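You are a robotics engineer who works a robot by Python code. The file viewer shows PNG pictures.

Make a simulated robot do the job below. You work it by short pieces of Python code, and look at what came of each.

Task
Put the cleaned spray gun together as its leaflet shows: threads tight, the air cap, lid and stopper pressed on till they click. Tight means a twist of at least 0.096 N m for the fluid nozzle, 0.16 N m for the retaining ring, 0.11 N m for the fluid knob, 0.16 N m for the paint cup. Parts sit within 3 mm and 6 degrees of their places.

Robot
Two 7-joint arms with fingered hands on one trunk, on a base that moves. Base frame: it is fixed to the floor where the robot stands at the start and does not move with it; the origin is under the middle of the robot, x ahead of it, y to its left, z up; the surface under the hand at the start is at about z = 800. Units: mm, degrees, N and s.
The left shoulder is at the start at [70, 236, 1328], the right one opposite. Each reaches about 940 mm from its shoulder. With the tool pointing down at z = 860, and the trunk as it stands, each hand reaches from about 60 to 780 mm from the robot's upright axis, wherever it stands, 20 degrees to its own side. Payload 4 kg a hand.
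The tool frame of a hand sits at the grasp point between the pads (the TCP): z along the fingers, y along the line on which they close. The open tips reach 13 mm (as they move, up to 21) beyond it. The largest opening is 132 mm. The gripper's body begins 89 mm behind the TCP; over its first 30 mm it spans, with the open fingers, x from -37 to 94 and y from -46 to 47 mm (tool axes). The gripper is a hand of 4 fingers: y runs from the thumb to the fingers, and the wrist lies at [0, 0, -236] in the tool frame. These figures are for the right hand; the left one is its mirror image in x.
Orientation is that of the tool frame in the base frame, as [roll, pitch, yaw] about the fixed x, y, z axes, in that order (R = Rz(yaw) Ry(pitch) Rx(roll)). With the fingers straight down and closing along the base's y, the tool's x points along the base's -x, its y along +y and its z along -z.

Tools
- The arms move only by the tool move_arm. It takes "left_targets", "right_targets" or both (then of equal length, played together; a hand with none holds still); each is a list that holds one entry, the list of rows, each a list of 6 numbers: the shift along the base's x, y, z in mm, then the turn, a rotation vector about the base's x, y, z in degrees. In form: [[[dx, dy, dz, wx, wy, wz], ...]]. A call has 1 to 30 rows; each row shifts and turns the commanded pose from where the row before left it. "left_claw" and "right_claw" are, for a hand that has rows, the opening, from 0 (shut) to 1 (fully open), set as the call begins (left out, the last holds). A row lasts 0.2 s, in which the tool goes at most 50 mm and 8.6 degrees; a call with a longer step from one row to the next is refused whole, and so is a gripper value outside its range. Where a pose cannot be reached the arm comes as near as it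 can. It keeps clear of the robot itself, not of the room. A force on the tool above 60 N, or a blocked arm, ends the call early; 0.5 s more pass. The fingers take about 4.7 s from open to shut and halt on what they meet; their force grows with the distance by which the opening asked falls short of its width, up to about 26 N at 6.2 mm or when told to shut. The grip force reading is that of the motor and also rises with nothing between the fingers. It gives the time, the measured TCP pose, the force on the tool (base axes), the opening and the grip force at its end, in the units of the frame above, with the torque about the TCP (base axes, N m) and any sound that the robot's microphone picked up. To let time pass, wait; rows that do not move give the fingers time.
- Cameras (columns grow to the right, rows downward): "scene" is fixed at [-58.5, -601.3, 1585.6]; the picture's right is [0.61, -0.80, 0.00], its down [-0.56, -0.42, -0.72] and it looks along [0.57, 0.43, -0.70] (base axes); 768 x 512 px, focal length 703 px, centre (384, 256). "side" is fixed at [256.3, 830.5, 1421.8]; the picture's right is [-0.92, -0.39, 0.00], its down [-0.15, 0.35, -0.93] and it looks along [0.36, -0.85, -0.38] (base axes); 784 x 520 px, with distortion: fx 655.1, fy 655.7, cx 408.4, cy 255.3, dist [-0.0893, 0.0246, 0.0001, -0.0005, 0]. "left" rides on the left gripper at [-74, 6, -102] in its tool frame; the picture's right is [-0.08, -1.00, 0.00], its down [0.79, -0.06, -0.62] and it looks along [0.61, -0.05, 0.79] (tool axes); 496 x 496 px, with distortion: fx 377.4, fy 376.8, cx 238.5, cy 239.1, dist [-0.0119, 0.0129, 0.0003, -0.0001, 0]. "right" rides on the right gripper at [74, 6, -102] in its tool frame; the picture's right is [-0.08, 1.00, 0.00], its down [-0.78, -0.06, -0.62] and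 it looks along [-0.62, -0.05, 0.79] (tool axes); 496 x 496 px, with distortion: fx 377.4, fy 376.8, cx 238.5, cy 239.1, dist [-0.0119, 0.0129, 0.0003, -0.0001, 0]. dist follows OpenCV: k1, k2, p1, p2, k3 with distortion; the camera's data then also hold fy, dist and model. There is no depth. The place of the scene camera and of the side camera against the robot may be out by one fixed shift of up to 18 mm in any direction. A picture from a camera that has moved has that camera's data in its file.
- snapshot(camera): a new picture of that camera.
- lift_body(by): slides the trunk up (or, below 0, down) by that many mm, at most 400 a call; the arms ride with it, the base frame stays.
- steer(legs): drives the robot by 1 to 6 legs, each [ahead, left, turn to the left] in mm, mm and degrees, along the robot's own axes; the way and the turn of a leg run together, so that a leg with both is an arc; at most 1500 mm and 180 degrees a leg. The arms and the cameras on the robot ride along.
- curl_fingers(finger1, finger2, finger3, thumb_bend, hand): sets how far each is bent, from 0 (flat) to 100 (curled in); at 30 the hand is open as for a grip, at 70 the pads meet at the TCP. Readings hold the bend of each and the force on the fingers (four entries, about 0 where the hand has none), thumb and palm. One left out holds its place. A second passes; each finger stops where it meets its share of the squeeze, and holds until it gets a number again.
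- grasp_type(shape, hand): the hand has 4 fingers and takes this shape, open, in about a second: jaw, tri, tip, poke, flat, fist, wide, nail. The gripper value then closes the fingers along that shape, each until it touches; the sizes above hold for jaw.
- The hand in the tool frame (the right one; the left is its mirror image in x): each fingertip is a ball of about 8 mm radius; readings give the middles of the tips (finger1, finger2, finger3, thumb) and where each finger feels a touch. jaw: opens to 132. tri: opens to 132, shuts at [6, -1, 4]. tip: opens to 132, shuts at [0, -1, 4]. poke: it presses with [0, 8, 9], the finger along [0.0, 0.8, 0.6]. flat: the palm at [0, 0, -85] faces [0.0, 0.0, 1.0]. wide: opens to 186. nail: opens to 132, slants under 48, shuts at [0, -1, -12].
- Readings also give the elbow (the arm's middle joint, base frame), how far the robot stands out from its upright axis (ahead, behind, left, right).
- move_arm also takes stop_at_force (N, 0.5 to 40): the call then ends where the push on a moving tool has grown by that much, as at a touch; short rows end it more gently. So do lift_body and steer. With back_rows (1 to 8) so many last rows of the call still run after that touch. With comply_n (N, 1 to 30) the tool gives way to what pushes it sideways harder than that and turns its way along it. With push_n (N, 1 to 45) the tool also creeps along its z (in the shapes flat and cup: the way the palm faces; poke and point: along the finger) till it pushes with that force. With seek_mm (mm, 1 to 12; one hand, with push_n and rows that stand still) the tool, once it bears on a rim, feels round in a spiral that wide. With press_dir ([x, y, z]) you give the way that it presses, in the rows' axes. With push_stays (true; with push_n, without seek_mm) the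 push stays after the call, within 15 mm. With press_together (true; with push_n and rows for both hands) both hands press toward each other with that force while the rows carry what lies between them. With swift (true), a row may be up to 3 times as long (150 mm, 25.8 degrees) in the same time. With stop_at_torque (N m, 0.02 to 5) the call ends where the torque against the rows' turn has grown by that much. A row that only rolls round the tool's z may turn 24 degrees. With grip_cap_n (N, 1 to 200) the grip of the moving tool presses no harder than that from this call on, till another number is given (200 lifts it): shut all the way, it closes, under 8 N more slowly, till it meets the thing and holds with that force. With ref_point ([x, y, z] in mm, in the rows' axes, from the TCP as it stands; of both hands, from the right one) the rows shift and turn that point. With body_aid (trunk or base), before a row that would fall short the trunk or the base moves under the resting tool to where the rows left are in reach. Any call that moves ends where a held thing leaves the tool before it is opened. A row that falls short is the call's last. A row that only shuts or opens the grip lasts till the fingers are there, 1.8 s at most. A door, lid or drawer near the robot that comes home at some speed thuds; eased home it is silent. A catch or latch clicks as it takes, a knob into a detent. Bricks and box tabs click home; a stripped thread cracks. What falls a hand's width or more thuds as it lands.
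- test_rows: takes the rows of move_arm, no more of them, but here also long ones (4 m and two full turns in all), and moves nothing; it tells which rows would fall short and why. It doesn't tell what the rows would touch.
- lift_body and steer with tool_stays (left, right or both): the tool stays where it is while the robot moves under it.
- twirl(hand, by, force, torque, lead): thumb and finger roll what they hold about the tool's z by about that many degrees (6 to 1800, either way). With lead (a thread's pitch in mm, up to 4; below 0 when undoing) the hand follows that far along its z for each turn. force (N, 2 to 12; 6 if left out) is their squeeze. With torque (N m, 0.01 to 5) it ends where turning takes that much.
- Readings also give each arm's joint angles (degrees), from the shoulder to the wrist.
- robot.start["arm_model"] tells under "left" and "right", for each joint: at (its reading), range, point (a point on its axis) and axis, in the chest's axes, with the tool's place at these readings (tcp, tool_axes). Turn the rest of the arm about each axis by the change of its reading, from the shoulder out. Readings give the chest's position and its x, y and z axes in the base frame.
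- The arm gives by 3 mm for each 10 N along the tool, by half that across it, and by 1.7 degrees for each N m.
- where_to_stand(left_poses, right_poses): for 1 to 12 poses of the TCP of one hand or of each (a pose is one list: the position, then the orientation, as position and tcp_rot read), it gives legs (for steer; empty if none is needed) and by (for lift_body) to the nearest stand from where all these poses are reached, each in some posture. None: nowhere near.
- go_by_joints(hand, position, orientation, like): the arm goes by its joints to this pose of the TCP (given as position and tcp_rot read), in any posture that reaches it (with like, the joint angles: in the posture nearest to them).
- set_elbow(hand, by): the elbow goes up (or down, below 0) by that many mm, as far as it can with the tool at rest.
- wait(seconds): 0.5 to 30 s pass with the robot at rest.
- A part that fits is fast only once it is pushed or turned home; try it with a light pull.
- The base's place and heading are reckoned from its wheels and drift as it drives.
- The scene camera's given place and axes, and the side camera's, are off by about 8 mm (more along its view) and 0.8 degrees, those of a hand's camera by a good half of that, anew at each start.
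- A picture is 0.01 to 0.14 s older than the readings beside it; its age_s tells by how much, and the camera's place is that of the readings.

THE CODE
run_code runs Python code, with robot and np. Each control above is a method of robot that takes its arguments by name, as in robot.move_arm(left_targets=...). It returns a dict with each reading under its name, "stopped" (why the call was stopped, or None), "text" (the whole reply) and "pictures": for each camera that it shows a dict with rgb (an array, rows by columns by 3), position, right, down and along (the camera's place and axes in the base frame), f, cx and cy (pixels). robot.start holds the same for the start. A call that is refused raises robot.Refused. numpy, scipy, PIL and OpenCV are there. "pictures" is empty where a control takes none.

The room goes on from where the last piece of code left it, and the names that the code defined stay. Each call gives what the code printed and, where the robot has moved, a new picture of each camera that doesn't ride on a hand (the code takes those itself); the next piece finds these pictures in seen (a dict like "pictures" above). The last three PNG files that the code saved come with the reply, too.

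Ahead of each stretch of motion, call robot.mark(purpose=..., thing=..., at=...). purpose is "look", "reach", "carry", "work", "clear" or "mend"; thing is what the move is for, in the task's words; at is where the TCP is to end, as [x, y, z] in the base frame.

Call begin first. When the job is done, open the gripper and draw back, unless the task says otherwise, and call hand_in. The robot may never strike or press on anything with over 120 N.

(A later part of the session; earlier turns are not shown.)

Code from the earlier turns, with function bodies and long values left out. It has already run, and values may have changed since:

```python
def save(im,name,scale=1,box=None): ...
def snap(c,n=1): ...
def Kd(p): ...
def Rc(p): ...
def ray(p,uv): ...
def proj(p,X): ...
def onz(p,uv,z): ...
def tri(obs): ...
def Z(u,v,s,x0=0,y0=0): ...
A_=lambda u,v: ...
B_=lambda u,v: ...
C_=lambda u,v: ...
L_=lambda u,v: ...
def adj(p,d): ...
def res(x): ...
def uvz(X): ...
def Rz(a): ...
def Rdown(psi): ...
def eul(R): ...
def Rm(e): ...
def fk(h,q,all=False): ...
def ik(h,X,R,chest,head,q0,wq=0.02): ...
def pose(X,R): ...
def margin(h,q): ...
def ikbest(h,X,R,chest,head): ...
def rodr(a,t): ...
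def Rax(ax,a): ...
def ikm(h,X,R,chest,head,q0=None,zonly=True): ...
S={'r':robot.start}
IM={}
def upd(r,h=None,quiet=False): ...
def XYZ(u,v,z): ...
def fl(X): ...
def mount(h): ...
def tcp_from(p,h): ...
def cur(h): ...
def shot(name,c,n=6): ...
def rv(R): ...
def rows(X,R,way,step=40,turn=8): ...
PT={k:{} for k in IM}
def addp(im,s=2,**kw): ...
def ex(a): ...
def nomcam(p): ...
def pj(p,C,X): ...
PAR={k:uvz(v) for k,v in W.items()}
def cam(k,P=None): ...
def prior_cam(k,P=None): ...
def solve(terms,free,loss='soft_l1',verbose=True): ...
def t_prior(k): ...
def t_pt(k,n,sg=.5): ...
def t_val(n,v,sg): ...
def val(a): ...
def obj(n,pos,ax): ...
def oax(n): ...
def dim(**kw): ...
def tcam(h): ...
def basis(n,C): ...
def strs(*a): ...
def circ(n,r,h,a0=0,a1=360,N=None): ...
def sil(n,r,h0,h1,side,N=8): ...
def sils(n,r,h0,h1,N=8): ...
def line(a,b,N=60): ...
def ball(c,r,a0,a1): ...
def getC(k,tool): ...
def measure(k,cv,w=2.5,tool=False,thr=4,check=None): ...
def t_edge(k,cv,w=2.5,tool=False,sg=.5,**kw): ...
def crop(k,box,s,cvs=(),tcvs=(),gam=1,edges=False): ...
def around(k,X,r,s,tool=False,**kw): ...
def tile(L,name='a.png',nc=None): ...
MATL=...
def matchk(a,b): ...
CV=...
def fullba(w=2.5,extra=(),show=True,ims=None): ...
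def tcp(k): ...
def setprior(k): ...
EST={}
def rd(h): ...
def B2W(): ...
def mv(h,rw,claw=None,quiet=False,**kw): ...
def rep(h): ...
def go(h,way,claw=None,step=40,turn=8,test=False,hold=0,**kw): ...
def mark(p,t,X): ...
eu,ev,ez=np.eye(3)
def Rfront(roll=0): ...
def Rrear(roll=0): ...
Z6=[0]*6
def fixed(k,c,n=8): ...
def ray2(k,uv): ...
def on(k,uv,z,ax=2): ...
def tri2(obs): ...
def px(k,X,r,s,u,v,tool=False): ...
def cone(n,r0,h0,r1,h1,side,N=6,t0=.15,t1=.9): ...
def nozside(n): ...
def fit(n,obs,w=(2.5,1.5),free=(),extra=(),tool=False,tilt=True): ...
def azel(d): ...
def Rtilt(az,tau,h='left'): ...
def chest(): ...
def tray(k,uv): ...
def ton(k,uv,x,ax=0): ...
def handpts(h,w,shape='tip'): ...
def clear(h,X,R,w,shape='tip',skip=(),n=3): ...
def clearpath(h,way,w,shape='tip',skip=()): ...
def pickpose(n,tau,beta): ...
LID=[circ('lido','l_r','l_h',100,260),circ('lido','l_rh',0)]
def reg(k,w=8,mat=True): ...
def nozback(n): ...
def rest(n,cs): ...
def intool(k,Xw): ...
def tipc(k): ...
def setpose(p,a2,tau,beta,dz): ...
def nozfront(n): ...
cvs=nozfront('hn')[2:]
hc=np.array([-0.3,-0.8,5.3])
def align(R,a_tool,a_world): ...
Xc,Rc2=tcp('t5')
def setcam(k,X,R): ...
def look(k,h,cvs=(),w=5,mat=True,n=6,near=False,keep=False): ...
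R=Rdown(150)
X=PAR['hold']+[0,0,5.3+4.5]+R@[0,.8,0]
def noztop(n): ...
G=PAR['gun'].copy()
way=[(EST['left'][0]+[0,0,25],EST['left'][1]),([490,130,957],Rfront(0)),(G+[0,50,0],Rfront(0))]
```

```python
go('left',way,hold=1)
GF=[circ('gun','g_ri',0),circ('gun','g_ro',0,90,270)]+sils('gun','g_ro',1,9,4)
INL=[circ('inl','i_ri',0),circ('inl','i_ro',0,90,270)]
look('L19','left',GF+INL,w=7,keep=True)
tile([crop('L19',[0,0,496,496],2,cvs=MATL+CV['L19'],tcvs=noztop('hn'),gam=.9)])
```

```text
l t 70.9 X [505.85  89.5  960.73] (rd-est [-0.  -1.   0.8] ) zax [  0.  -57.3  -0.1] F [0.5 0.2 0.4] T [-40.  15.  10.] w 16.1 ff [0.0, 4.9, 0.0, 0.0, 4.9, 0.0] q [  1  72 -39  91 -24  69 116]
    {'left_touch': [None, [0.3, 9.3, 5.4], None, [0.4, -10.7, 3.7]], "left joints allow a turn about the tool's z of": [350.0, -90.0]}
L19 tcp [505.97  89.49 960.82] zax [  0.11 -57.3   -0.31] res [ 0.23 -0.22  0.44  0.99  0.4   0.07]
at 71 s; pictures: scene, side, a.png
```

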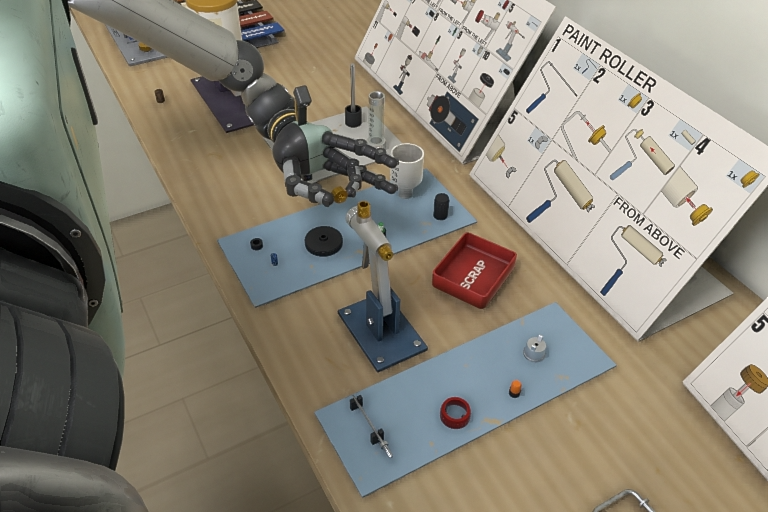

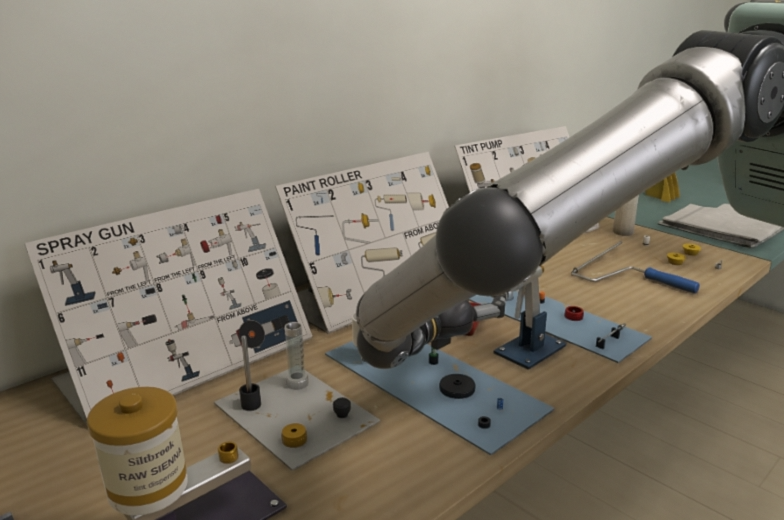

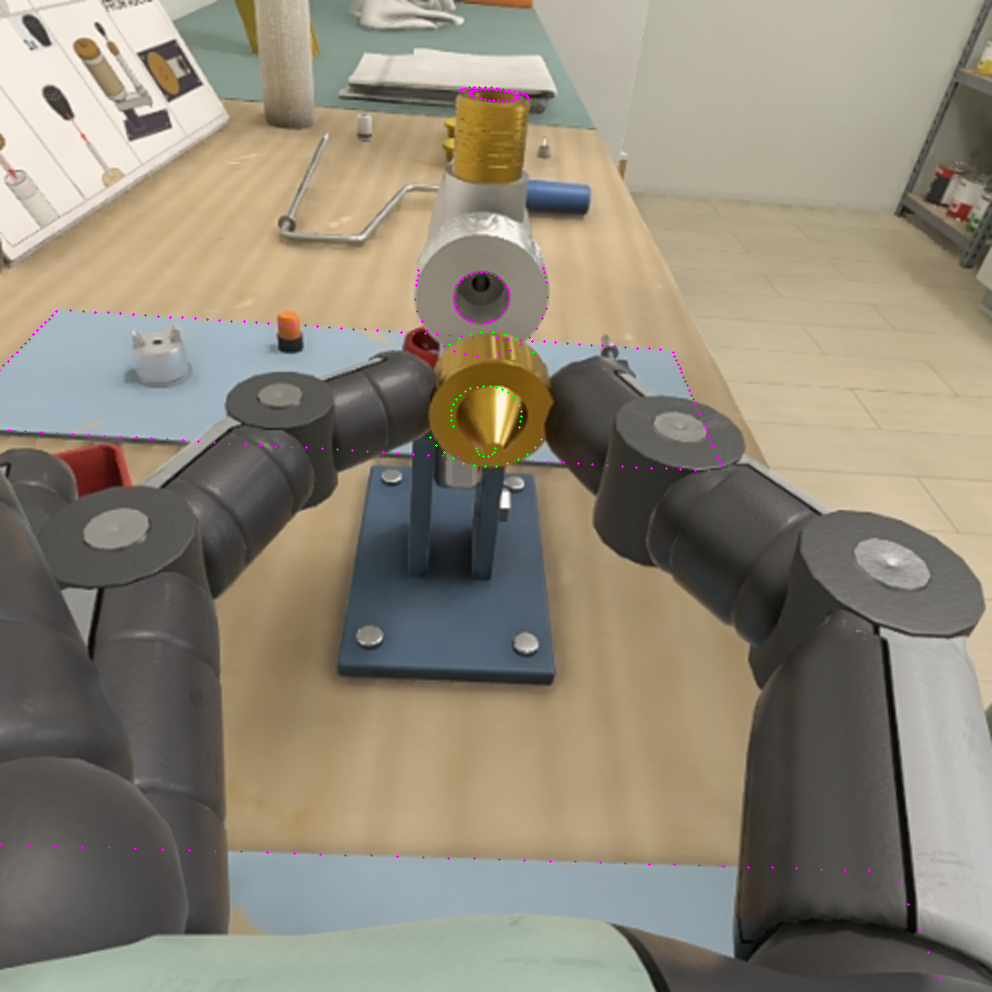

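```python
addp('L19',bolt4=(369,634),bolt1=(526,641),bolt3=(391,475));CV['L19']=GF+sils('inl','i_ro',-2,-15,6)
fullba(1.5,show=False);print(PAR['he_left'],PAR['mat1a'],PAR['gun'],PAR['gun_t'],PAR['inl'],[round(val(k),2) for k in('g_ri','g_ro','i_ro','n_r','n_rc','n_ht')],t_prior('L19')[0]())
EST['left']=tcp('L19');print(EST['left'][0])
HN=[circ('hn','n_r',0,100,255),circ('hn','n_rc',0,-110,110),circ('hn','n_rt','n_ht',90,270,8),circ('hn','n_r','n_hb',-60,60)]
PAR['hn_t']=np.array([0,3.])
fit('hn',[('L19',HN)],w=(3,2,1.5),tool=True)
tile([crop('L19',[195,100,290,245],7,gam=.8),crop('L19',[195,100,290,245],7,gam=.8,tcvs=HN,cvs=GF)])
```

```text
it 4 rms 0.26 3339
[ 3.74  1.43 -4.35  0.37  0.1  -0.04] [365.35 248.59 803.46] [505.82  40.41 959.81] [ 0.19 -0.17] [505.84  16.68 996.18] [6.16, 14.6, 7.66, 10.5, 5.9, 9.39] [ 0.06 -0.11  0.06  0.5   0.24  0.12]
[505.88  89.49 960.67]
hn [-0.66 -1.25 -0.12] +- [0.23 0.05 0.37] ax [ -1.33  -0.53 -57.28] [0.54 0.54] {} rms 0.74 50
at 71 s; pictures: a.png
```

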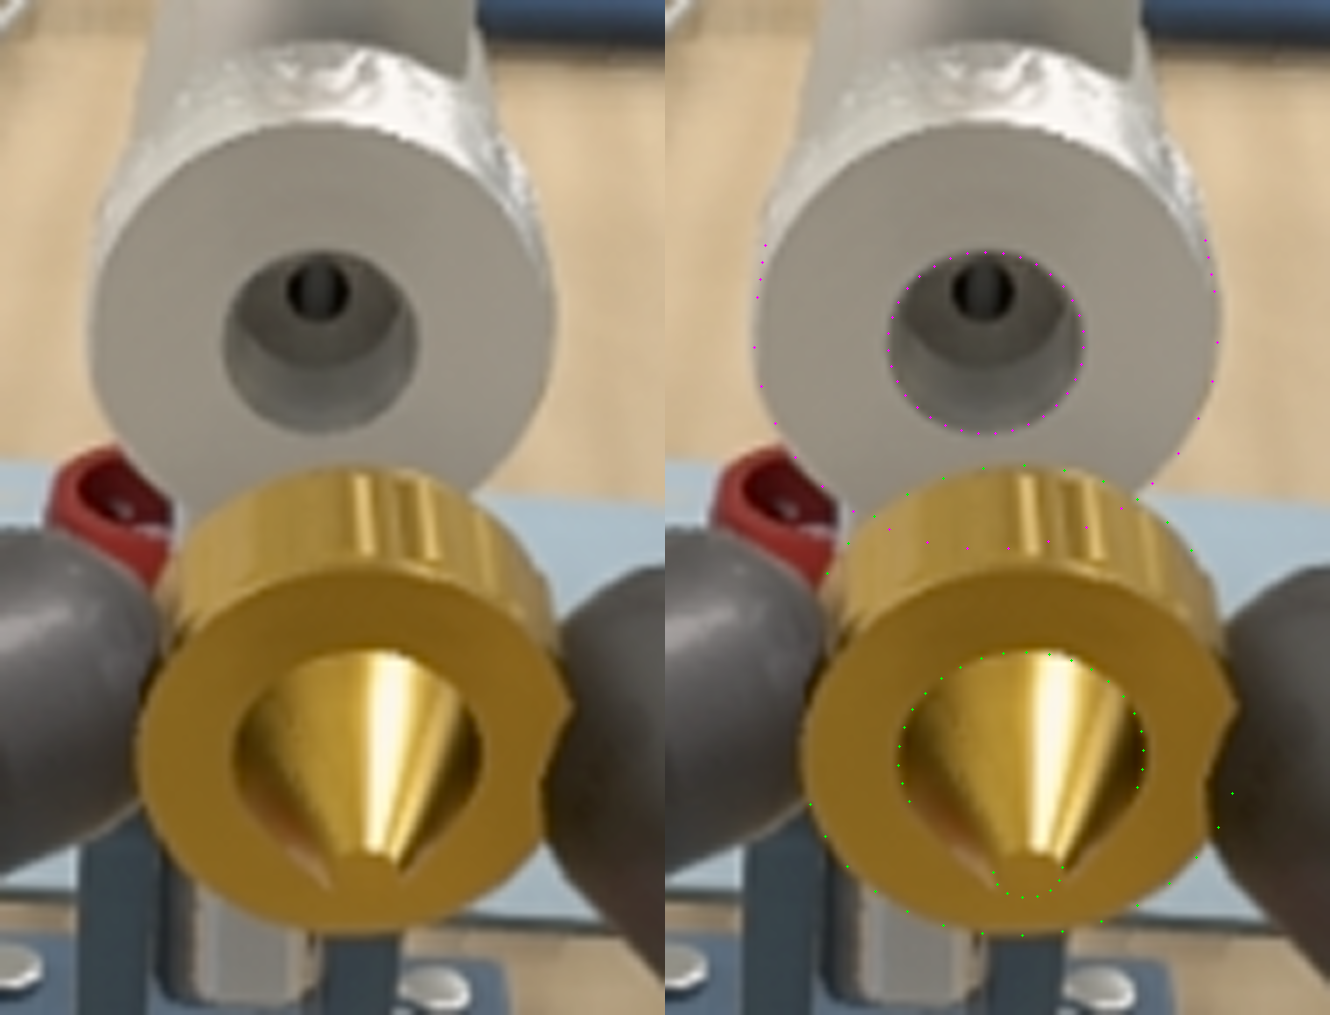

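```python
G=PAR['gun'].copy();se=np.array([-0.15,-1.05,17.4])
R=Rfront(-40);X=G+[0,2.5,0]-R@se
go('left',[(X+[0,8,0],R,10),(X,R,4)],hold=1)
GF2=[circ('gun','g_ro',0,-85,85),circ('gun','g_ri',0,-70,70)]+sils('gun','g_ro',2,9,4)+sils('inl','i_ro',-2,-15,6)
look('L20','left',GF2,near=True)
fit('hn',[('L20',HN)],w=(3,2,1.5),tool=True,extra=[(lambda:(PAR['hn'][2:]-.3)/.2,['hn'],0)])
Xc,Rc2=tcp('L20');print('stem end - bore',Xc+Rc2@(PAR['hn']-17.2*oax('hn'))-G)
tile([crop('L20',[150,40,340,245],5,gam=.8,tcvs=HN,cvs=GF2)])
```

```text
l t 72.8 X [506.45  60.83 959.84] (rd-est [-0.1  0.5  0.8] ) zax [  0.2 -57.3   0.2] F [ 0.6  0.4 -0.3] T [ -4.   9. -10.] w 16.5 ff [0.0, 4.9, 0.0, 0.0, 4.7, 0.0] q [ -2  66 -29  92 -37  64 149]
    {'left_touch': [None, [-0.3, 8.9, 5.6], None, [-0.4, -10.8, 4.2]], "left joints allow a turn about the tool's z of": [360.0, -40.0]}
L20 tcp [506.31  61.16 959.1 ] zax [  0.18 -57.3    0.17] res [-0.35  0.39 -0.75  0.45 -1.1  -0.04]
hn [-0.44 -1.07  0.24] +- [0.11 0.04 0.17] ax [ -1.01  -0.42 -57.29] [0.5  0.51] {} rms 0.37 52
stem end - bore [-0.09  3.32  0.05]
at 73 s; pictures: scene, side, a.png
```

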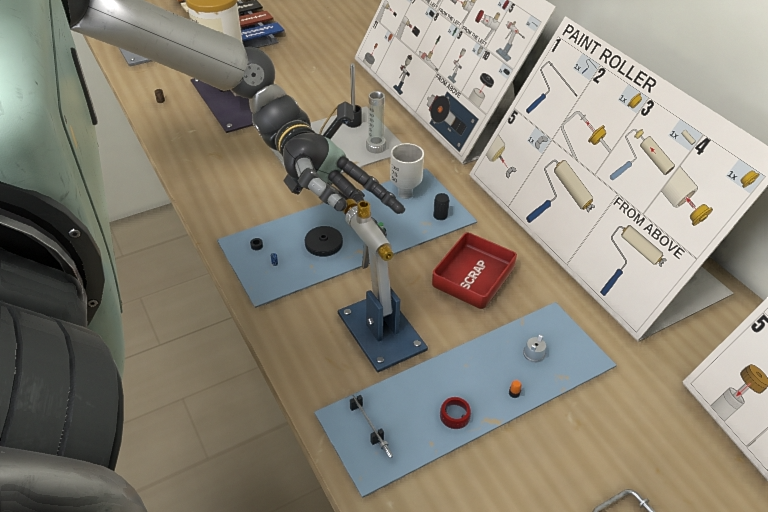

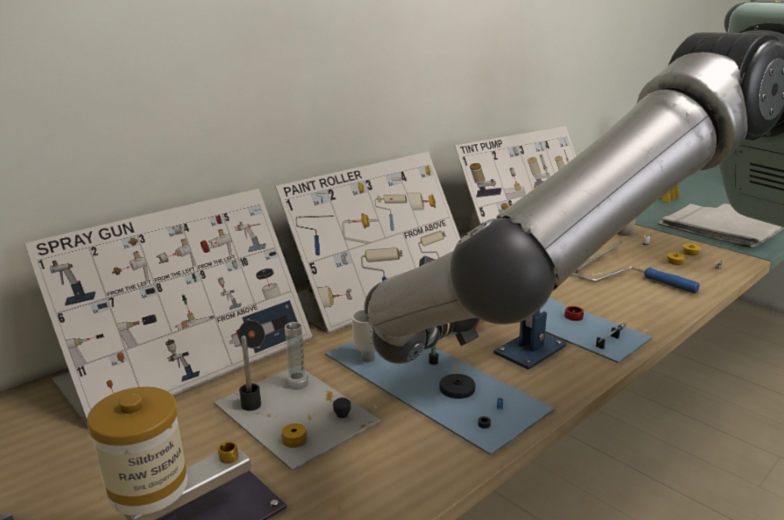

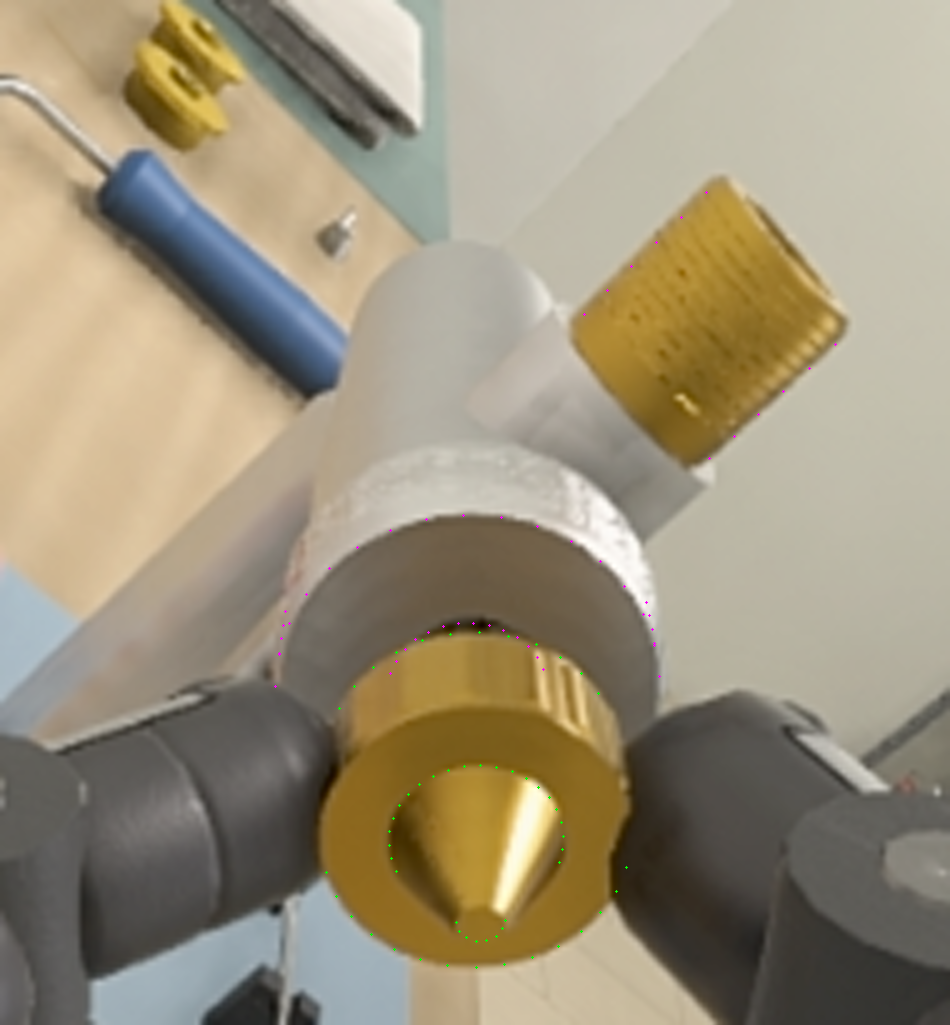

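```python
mark('work','fluid nozzle',G+[0,10.5,0])
mv('left',[[0,-1.5,0,0,0,0]]*2+[[0,-.7,0,0,0,0]]*8+[Z6]*3,stop_at_force=2)
GF3=[circ('gun','g_ro',0,-70,70)]+sils('gun','g_ro',6,9,3)+sils('inl','i_ro',-2,-15,6)
def nozstate(k,cv=None):
    look(k,'left',cv or GF3,near=True)
    fit('hn',[(k,HN)],w=(3,2,1.5),tool=True,extra=[(lambda:(PAR['hn'][:1]+.35)/.3,['hn'],0)])
    Xc,Rc2=tcp(k);print('collar foot - face',Xc+Rc2@(PAR['hn']-10.1*oax('hn'))-G)
    tile([crop(k,[150,80,340,245],4,gam=.8,tcvs=HN,cvs=CV[k])])
nozstate('L21')
```

```text
l t 75.3 X [506.5   53.07 959.08] (rd-est [0. 0. 0.] ) zax [  0.2 -57.3   0.2] F [-0.6  0.1  1.4] T [ 12. -27. -40.] w 16.6 ff [0.0, 4.5, 0.0, 0.0, 5.4, 0.0] q [ -2  66 -29  92 -37  63 150]
  STOP stopped in row 10 (left hand): the force on the tool changed by as much as was asked; the commanded pose now lies on the row's line, as far along as the tool got {'left_touch': [None, [0.3, 10.4, 6.1], None, [0.2, -10.7, 3.5]], "left joints allow a turn about the tool's z of": [360.0, -40.0], 'stopped in row 10 (left hand)': "the force on the tool changed by as much as was asked; the commanded pose now lies on the row's line, as far along as the tool got"}
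L21 tcp [506.27  53.08 958.8 ] zax [  0.16 -57.3    0.16] res [-0.45 -0.01 -0.21  0.35 -0.52  0.14]
hn [-0.55 -1.12  0.05] +- [0.17 0.05 0.28] ax [ -1.13  -0.17 -57.29] [0.51 0.57] {} rms 0.47 52
collar foot - face [-0.13  2.53 -0.01]
at 75 s; pictures: scene, side, a.png
```

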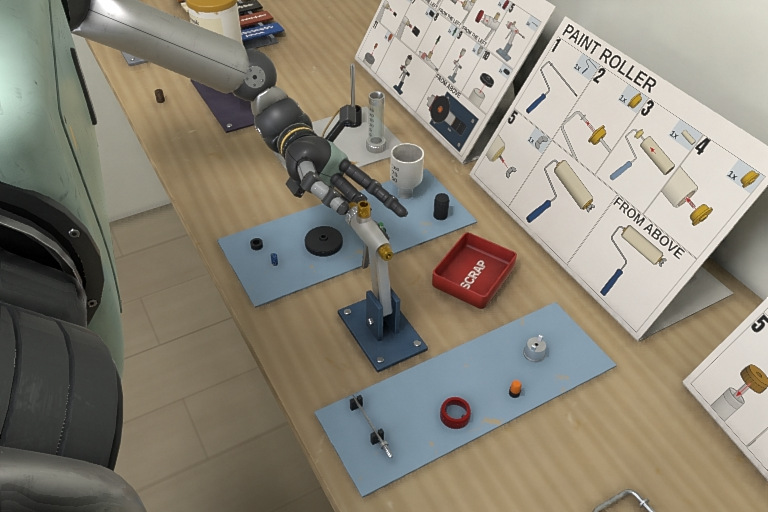

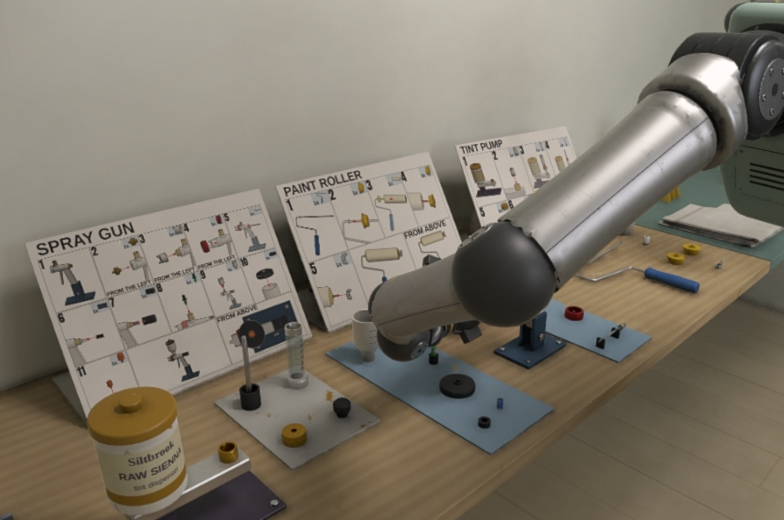

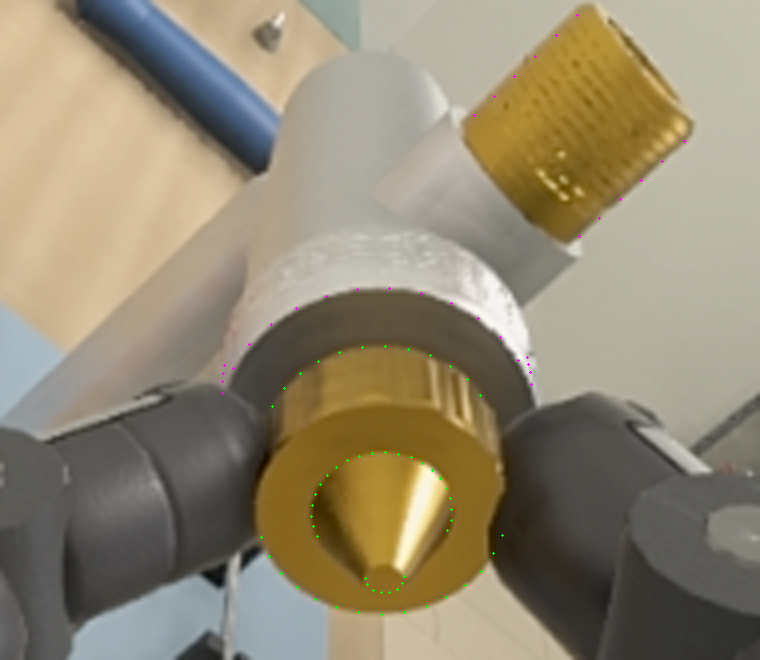

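```python
def screw(h,axis,deg,c_tool,per=8.4,**kw):
    n=int(np.ceil(abs(deg)/per));X,R=EST[h]
    return mv(h,[np.r_[0,0,0,np.array(axis)*deg/n]]*n+[Z6]*min(2,30-n),ref_point=R@np.array(c_tool,float),**kw)
screw('left',-ev,150,[-.2,-.9,5],push_n=2,stop_at_torque=0.1)
shot('t8','left');tile([crop('t8',[120,80,370,260],3,gam=.8,tcvs=HN)])
```

```text
l t 79.5 X [505.66  52.39 961.16] (rd-est [0. 0. 0.] ) zax [ -0.1 -57.3  -0.2] F [2.8 2.  2.4] T [-74.  44.   0.] w 16.5 ff [0.0, 7.5, 0.0, 0.1, 4.4, 0.0] q [ 13  74 -58  95  -6  65  17]
    {'left_mean force': [1.81, 1.48, 0.45], 'left_touch': [None, [-0.4, 12.2, 8.8], None, [-0.3, -10.8, 4.3]], 'right_mean force': [-0.02, 0.03, 0.21], "left joints allow a turn about the tool's z of": [230.0, -190.0]}
at 80 s; pictures: scene, side, a.png
```

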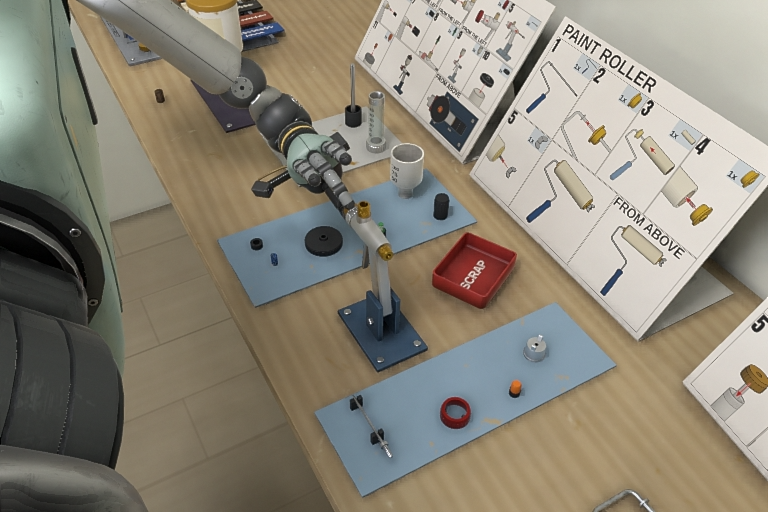

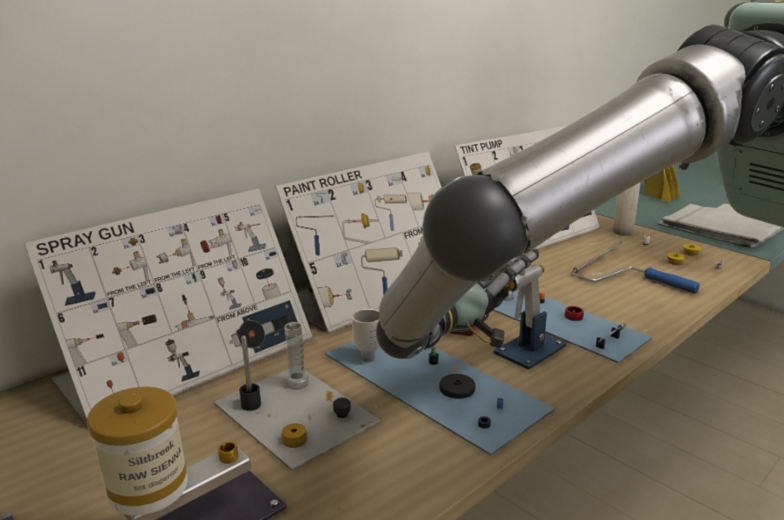

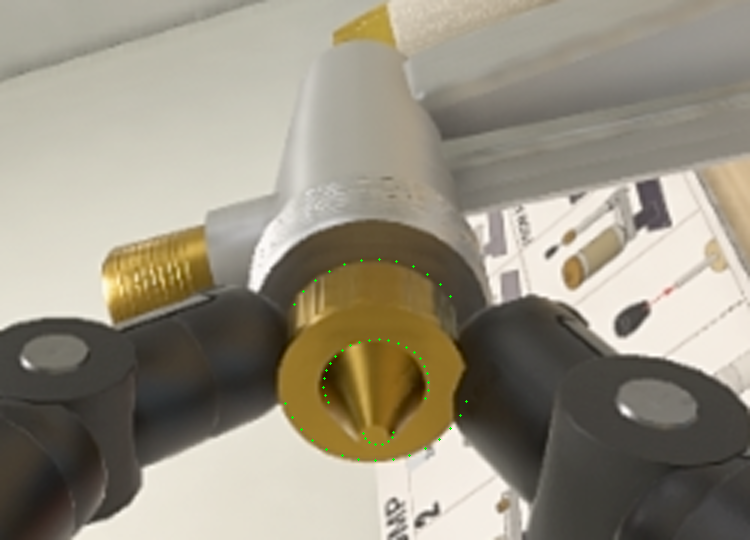

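```python
def rep(h):
    r=S['r'];X,R=rd(h);mf=r.get(h+'_mean force')
    print(h[0],'t',r['t'],'X',X.round(1),'(rd-est',(X-EST[h][0]).round(1),') zax',(R[:,2]*57.3).round(1),*(('Fm',uvz(mf).round(1)) if mf else ('F',uvz(r[h+'_contact_force']).round(1))),'T',np.round(uvz(r[h+'_ft_torque'])*1000),'w',r[h+'_gripper_width'],'ff',r[h+'_finger forces'],'q',np.round(r[h+'_joint angles']).astype(int))
    e={k.replace(h+" joints allow a turn about the tool's z of",'turn'):v for k,v in r.items() if k not in robot.start and 'mean force' not in k and not k.startswith('stopped in')}
    if r['stopped'] or e: print('  STOP' if r['stopped'] else '  ',r['stopped'] or '',e)
mv('left',[[.15,.5,0,0,0,0]]*3+[Z6]*3)
shot('t9','left');tile([crop(k,[170,130,320,250],4,gam=.8,tcvs=HN) for k in('t8','t9')])
```

```text
l t 80.8 X [507.   52.3 961.7] (rd-est [ 0.8 -1.6  0.5] ) zax [ -0.2 -57.3  -0.2] Fm [ 0.2 -0.5  0. ] T [  1.  22. -60.] w 15.9 ff [0.0, 4.7, 0.1, 0.0, 4.8, 0.1] q [ 14  74 -58  95  -6  65  18]
    {'left_touch': [None, [0.2, 10.0, 5.5], None, [0.0, -10.7, 4.0]], 'turn': [230.0, -190.0]}
at 81 s; pictures: scene, side, a.png
```

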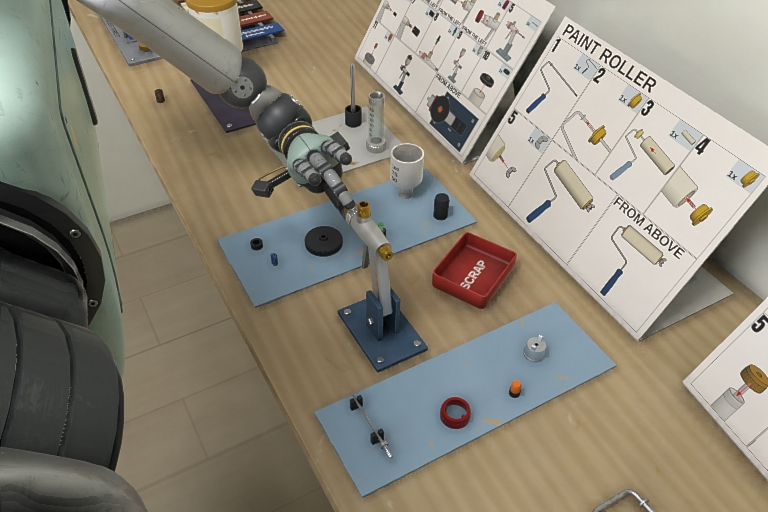

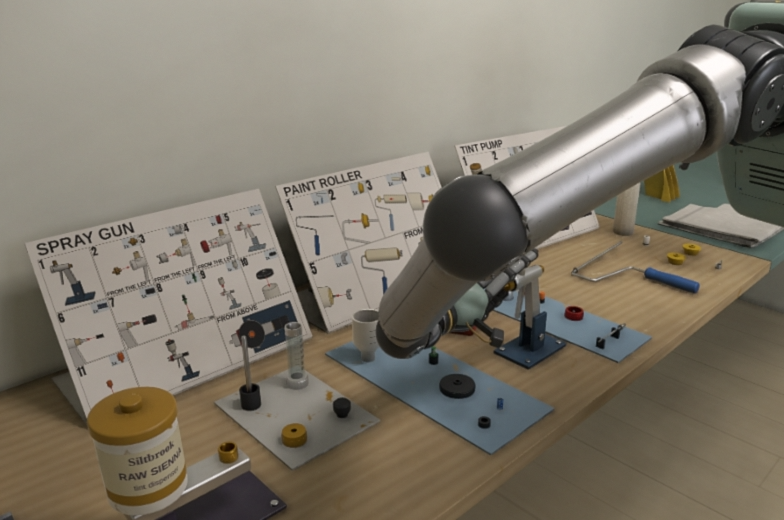

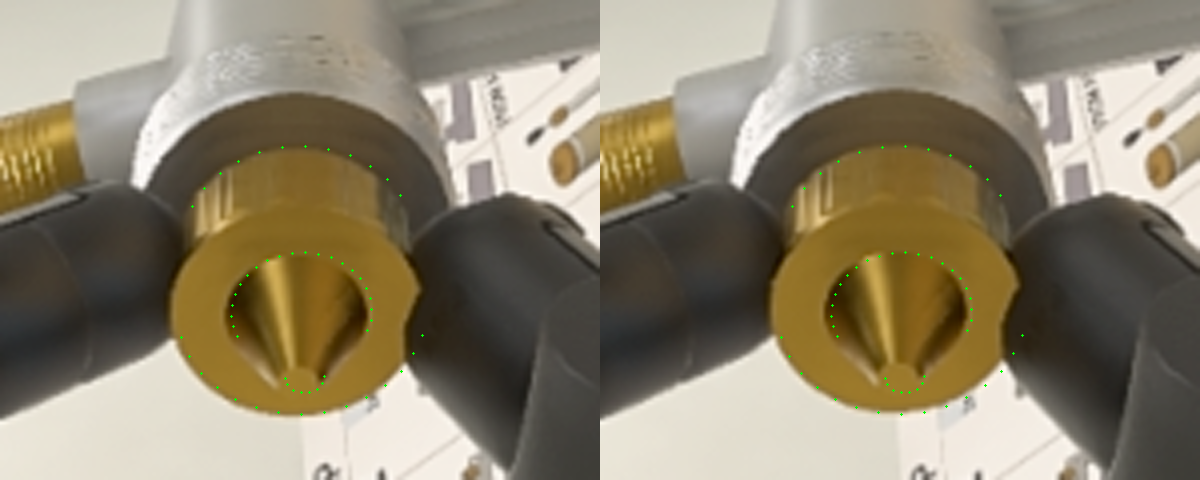

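```python
mv('left',[[0,.5,0,0,0,0]]*3+[Z6]*3)
shot('t10','left');tile([crop(k,[170,130,320,250],4,gam=.8,tcvs=HN) for k in('t9','t10')])
```

```text
l t 82.1 X [506.7  52.9 961.5] (rd-est [ 0.6 -2.5  0.3] ) zax [ -0.2 -57.3  -0.3] Fm [ 0.  -2.9 -1.3] T [ 9.  4. 10.] w 15.6 ff [0.1, 3.9, 0.0, 0.0, 4.9, 0.0] q [ 13  74 -58  95  -6  65  18]
    {'left_touch': [None, [-0.4, 9.9, 5.2], None, [0.0, -11.0, 3.3]], 'turn': [230.0, -190.0]}
at 82 s; pictures: scene, side, a.png
```

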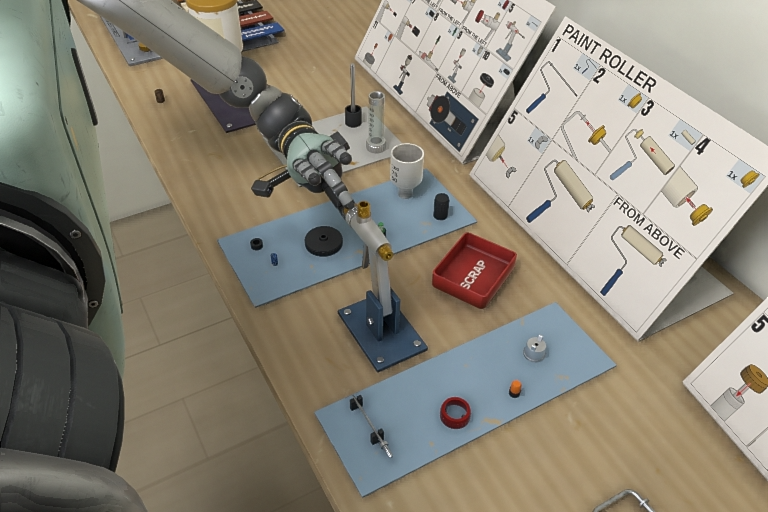

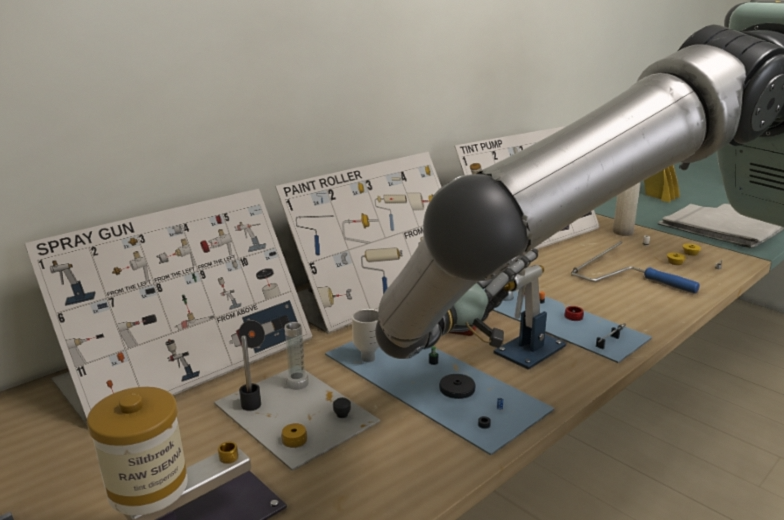

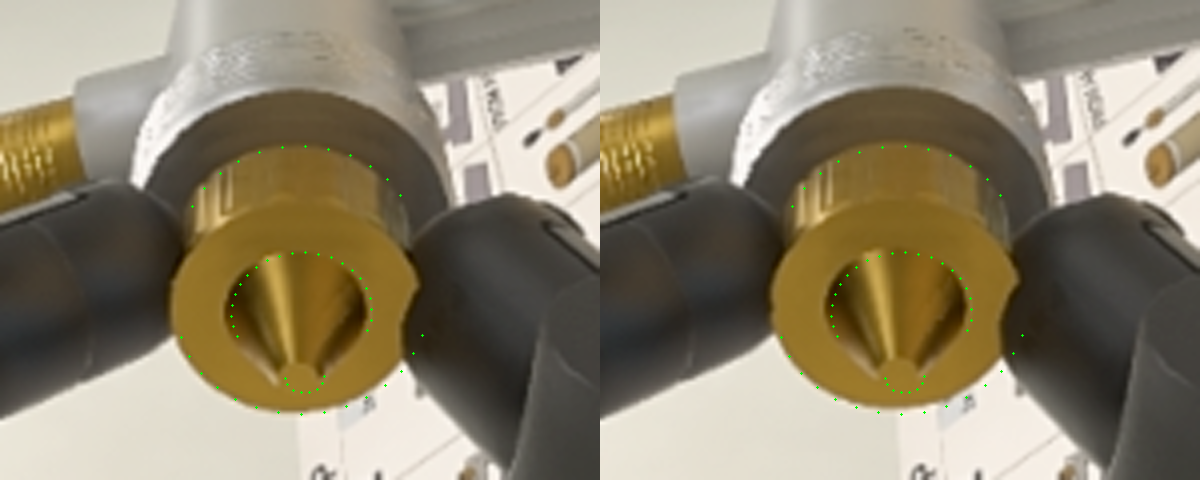

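```python
mv('left',[[0,-1.2,-.3,0,0,0]],quiet=True)
r=robot.twirl(hand='left',by=500,force=8,torque=0.14);S['r']=r;rep('left')
print([l for l in r['text'].split('\n') if not l.startswith(('left_','right_','chest','robot','stands','trunk'))])
EST['left']=rd('left');nozstate('L22')
```

```text
l t 108.7 X [506.2  51.8 959.6] (rd-est [ 0.1 -2.4 -1.2] ) zax [ -0.8 -57.3  -0.3] Fm [ 0.2  0.  -0.2] T [-17.  14. -40.] w 23.6 ff [0.1, 0.0, 0.0, 0.1, 0.0, 0.1] q [  32   75  -84   94   11   65 -112]
    {'fingers rolled': 500.0, 'strokes': 4}
['t: 108.7', 'fingers rolled: 500.0', 'strokes: 4']
L22 tcp [505.24  52.61 959.54] zax [ -0.79 -57.29  -0.28] res [-1.17  1.07  0.06  0.24 -0.51 -0.53]
hn [-0.49 -0.5   1.53] +- [0.17 0.05 0.29] ax [  0.21   0.17 -57.3 ] [0.55 0.56] {} rms 0.69 54
collar foot - face [-0.06  0.56 -0.01]
at 109 s; pictures: scene, side, a.png
```

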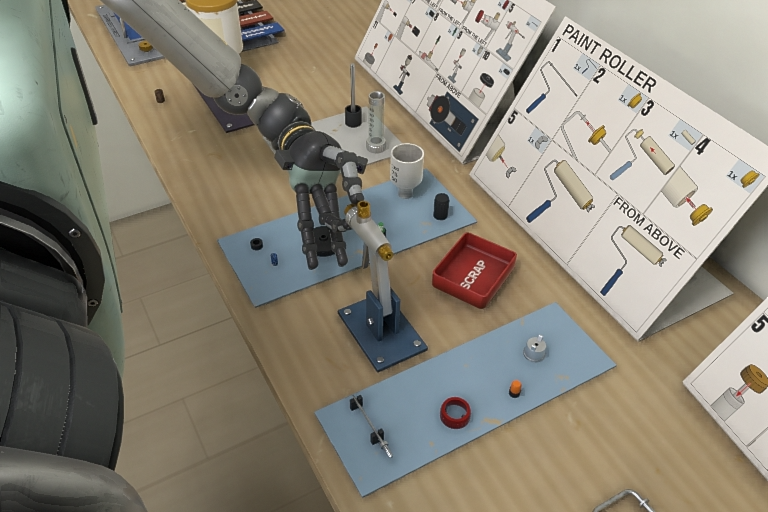

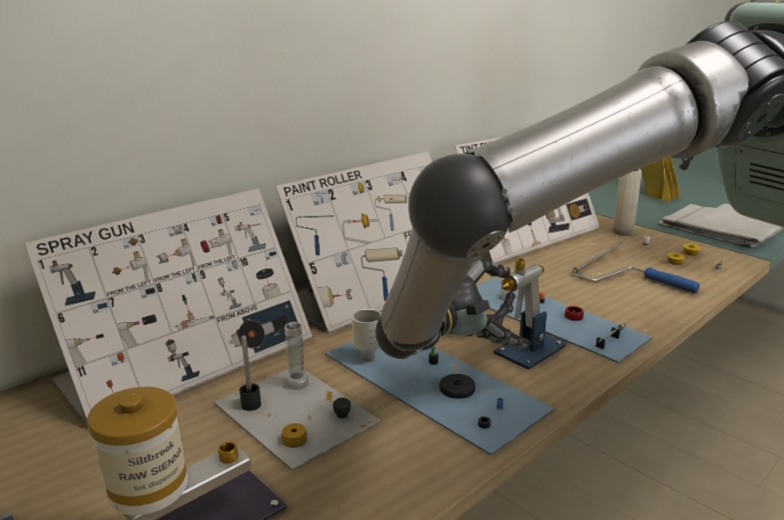

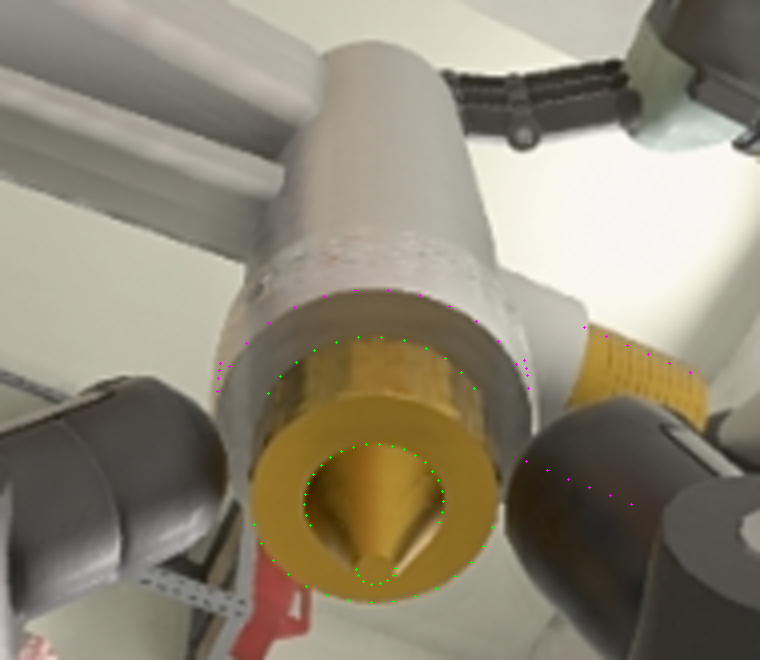

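```python
def rollrows(h,deg,per=22):
    n=int(np.ceil(abs(deg)/per));return [np.r_[0,0,0,rd(h)[1][:,2]*deg/n]]*n
mv('left',[[0,.4,0,0,0,0]]+rollrows('left',-265),claw=0.215)
nozstate('L23')
```

```text
l t 112.2 X [505.7  53.2 959.7] (rd-est [0.5 0.2 0.2] ) zax [ -0.9 -57.3   0.1] F [ 0.1 -0.5  0.5] T [-9. -4. 10.] w 27.5 ff [0.0, 0.0, 0.1, 0.1, 0.1, 0.0] q [ -1  65 -29  92 -41  63 122]
    {'turn': [350.0, -70.0]}
L23 tcp [505.35  53.35 959.66] zax [ -0.93 -57.29   0.01] res [-0.43  0.03  0.23  0.86 -0.1  -0.33]
hn [-0.25  0.36  2.27] +- [0.19 0.05 0.32] ax [ -1.25  -0.22 -57.29] [0.59 0.65] {} rms 0.78 53
collar foot - face [-0.27  0.58 -0.21]
at 112 s; pictures: scene, side, a.png
```

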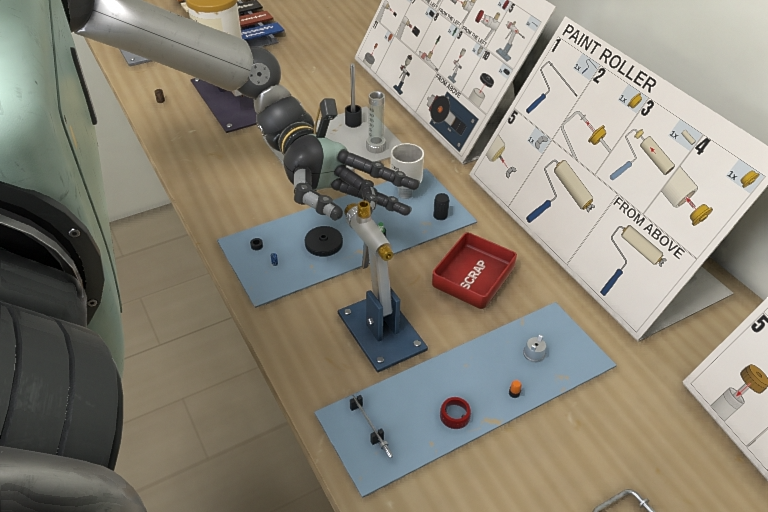

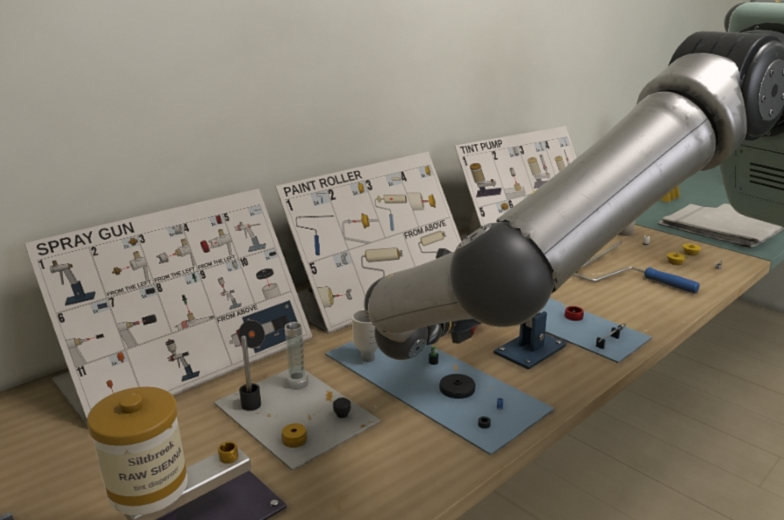

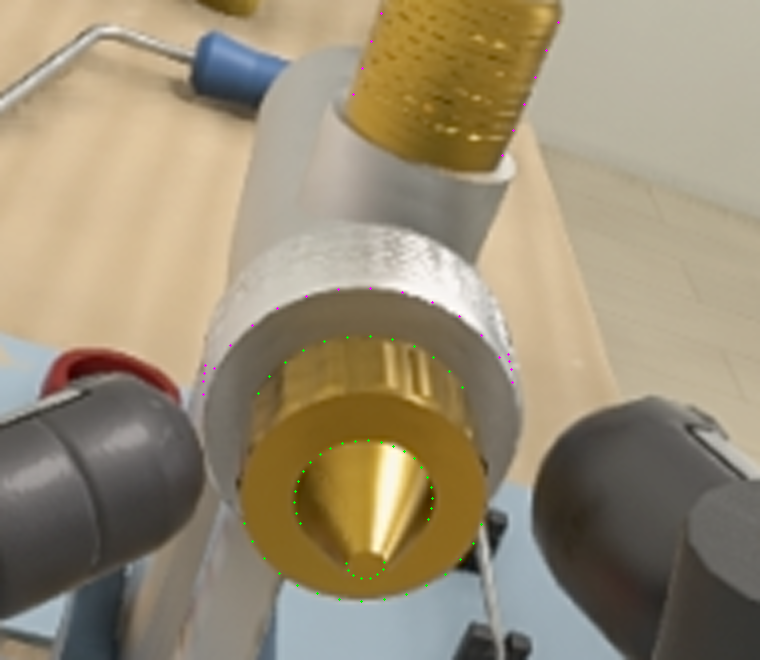

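```python
mv('left',[[.7,-.4,0,0,0,0]]+[Z6]*5,claw=0,grip_cap_n=11)
r=screw('left',-ev,235,[-.2,-.5,5],stop_at_torque=0.12)
def rollof(h,base): M=base.T@rd(h)[1];return round(float(np.degrees(np.arctan2(M[1,0],M[0,0]))),1)
print(rollof('left',Rfront(0)));nozstate('L24')
```

```text
l t 114.5 X [505.3  53.6 959.3] (rd-est [-0.7  0.7 -0.4] ) zax [ -0.8 -57.3   0.1] Fm [-0.8 -0.2  0.1] T [  9.   4. 110.] w 16.4 ff [0.0, 10.3, 0.0, 0.0, 10.4, 0.1] q [ -1  65 -29  92 -41  63 122]
    {'left_touch': [None, [-1.3, 12.0, 7.6], None, [-0.4, -10.4, 3.1]], 'turn': [350.0, -70.0]}
l t 120.5 X [505.   52.  960.3] (rd-est [0. 0. 0.] ) zax [  0.3 -57.3   0.8] Fm [ 0.5 -0.7  2.2] T [ 10.  26. -60.] w 16.2 ff [0.1, 10.0, 0.1, 0.0, 10.9, 0.0] q [ 21  74 -71  95   6  66 -86]
    {'left_touch': [None, [-0.1, 12.0, 9.2], None, [-0.1, -11.4, 3.4]], 'turn': [120.0, -300.0]}
-139.7
L24 tcp [505.05  51.78 960.06] zax [  0.27 -57.29   0.78] res [ 0.15 -0.27 -0.23  0.11 -0.07 -0.04]
hn [-0.41 -0.44  1.96] +- [0.18 0.05 0.3 ] ax [  0.05  -1.35 -57.28] [0.62 0.65] {} rms 0.77 51
collar foot - face [-0.28 -0.69  0.23]
at 121 s; pictures: scene, side, a.png
```

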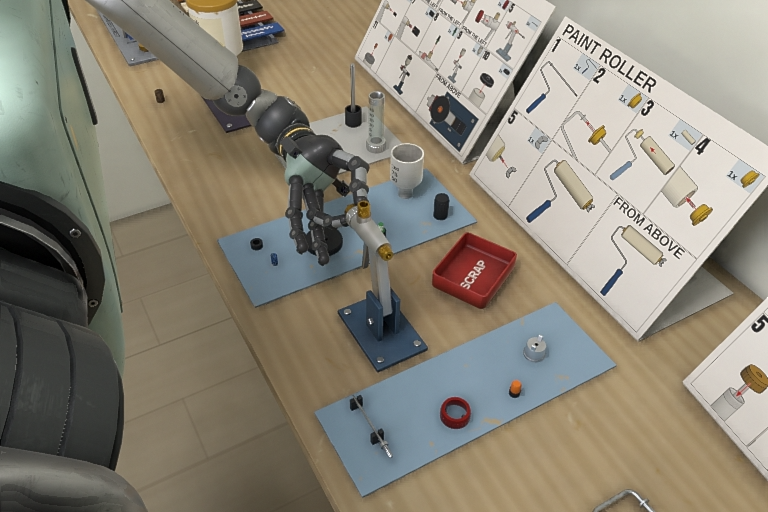

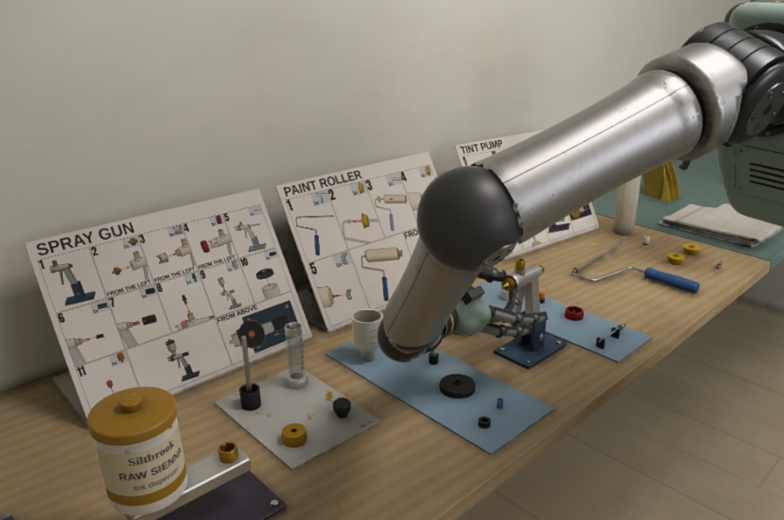

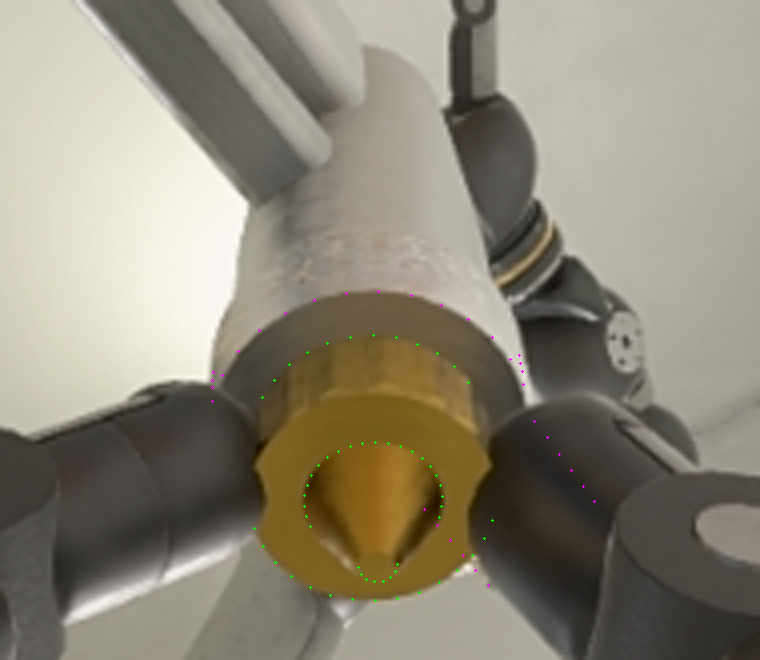

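```python
X,R=EST['left']
r=mv('left',[np.r_[0,.15,.05,-ev*8.4]]*10+[Z6]*2,ref_point=R@[-.2,-.5,5],stop_at_torque=0.12)
print(rollof('left',Rfront(0)));nozstate('L25')
```

```text
l t 123.0 X [506.3  52.9 959.2] (rd-est [0. 0. 0.] ) zax [ -0.9 -57.3   0.3] Fm [-1.5 -3.2 -0.2] T [160.  59.  40.] w 16.2 ff [0.0, 11.1, 0.1, 0.0, 10.3, 0.0] q [  34   75  -88   94   14   66 -165]
    {'left_touch': [None, [-0.4, 13.5, 9.5], None, [-0.3, -11.2, 4.3]], 'turn': [40.0, -360.0]}
-55.5
L25 tcp [505.72  53.34 959.41] zax [ -0.82 -57.29   0.25] res [-0.65  0.51  0.27  0.03  0.06 -0.37]
hn [-0.48 -0.33  2.65] +- [0.19 0.05 0.31] ax [ -0.21   0.46 -57.3 ] [0.57 0.62] {} rms 0.72 51
collar foot - face [-0.14  0.18  0.25]
at 123 s; pictures: scene, side, a.png
```

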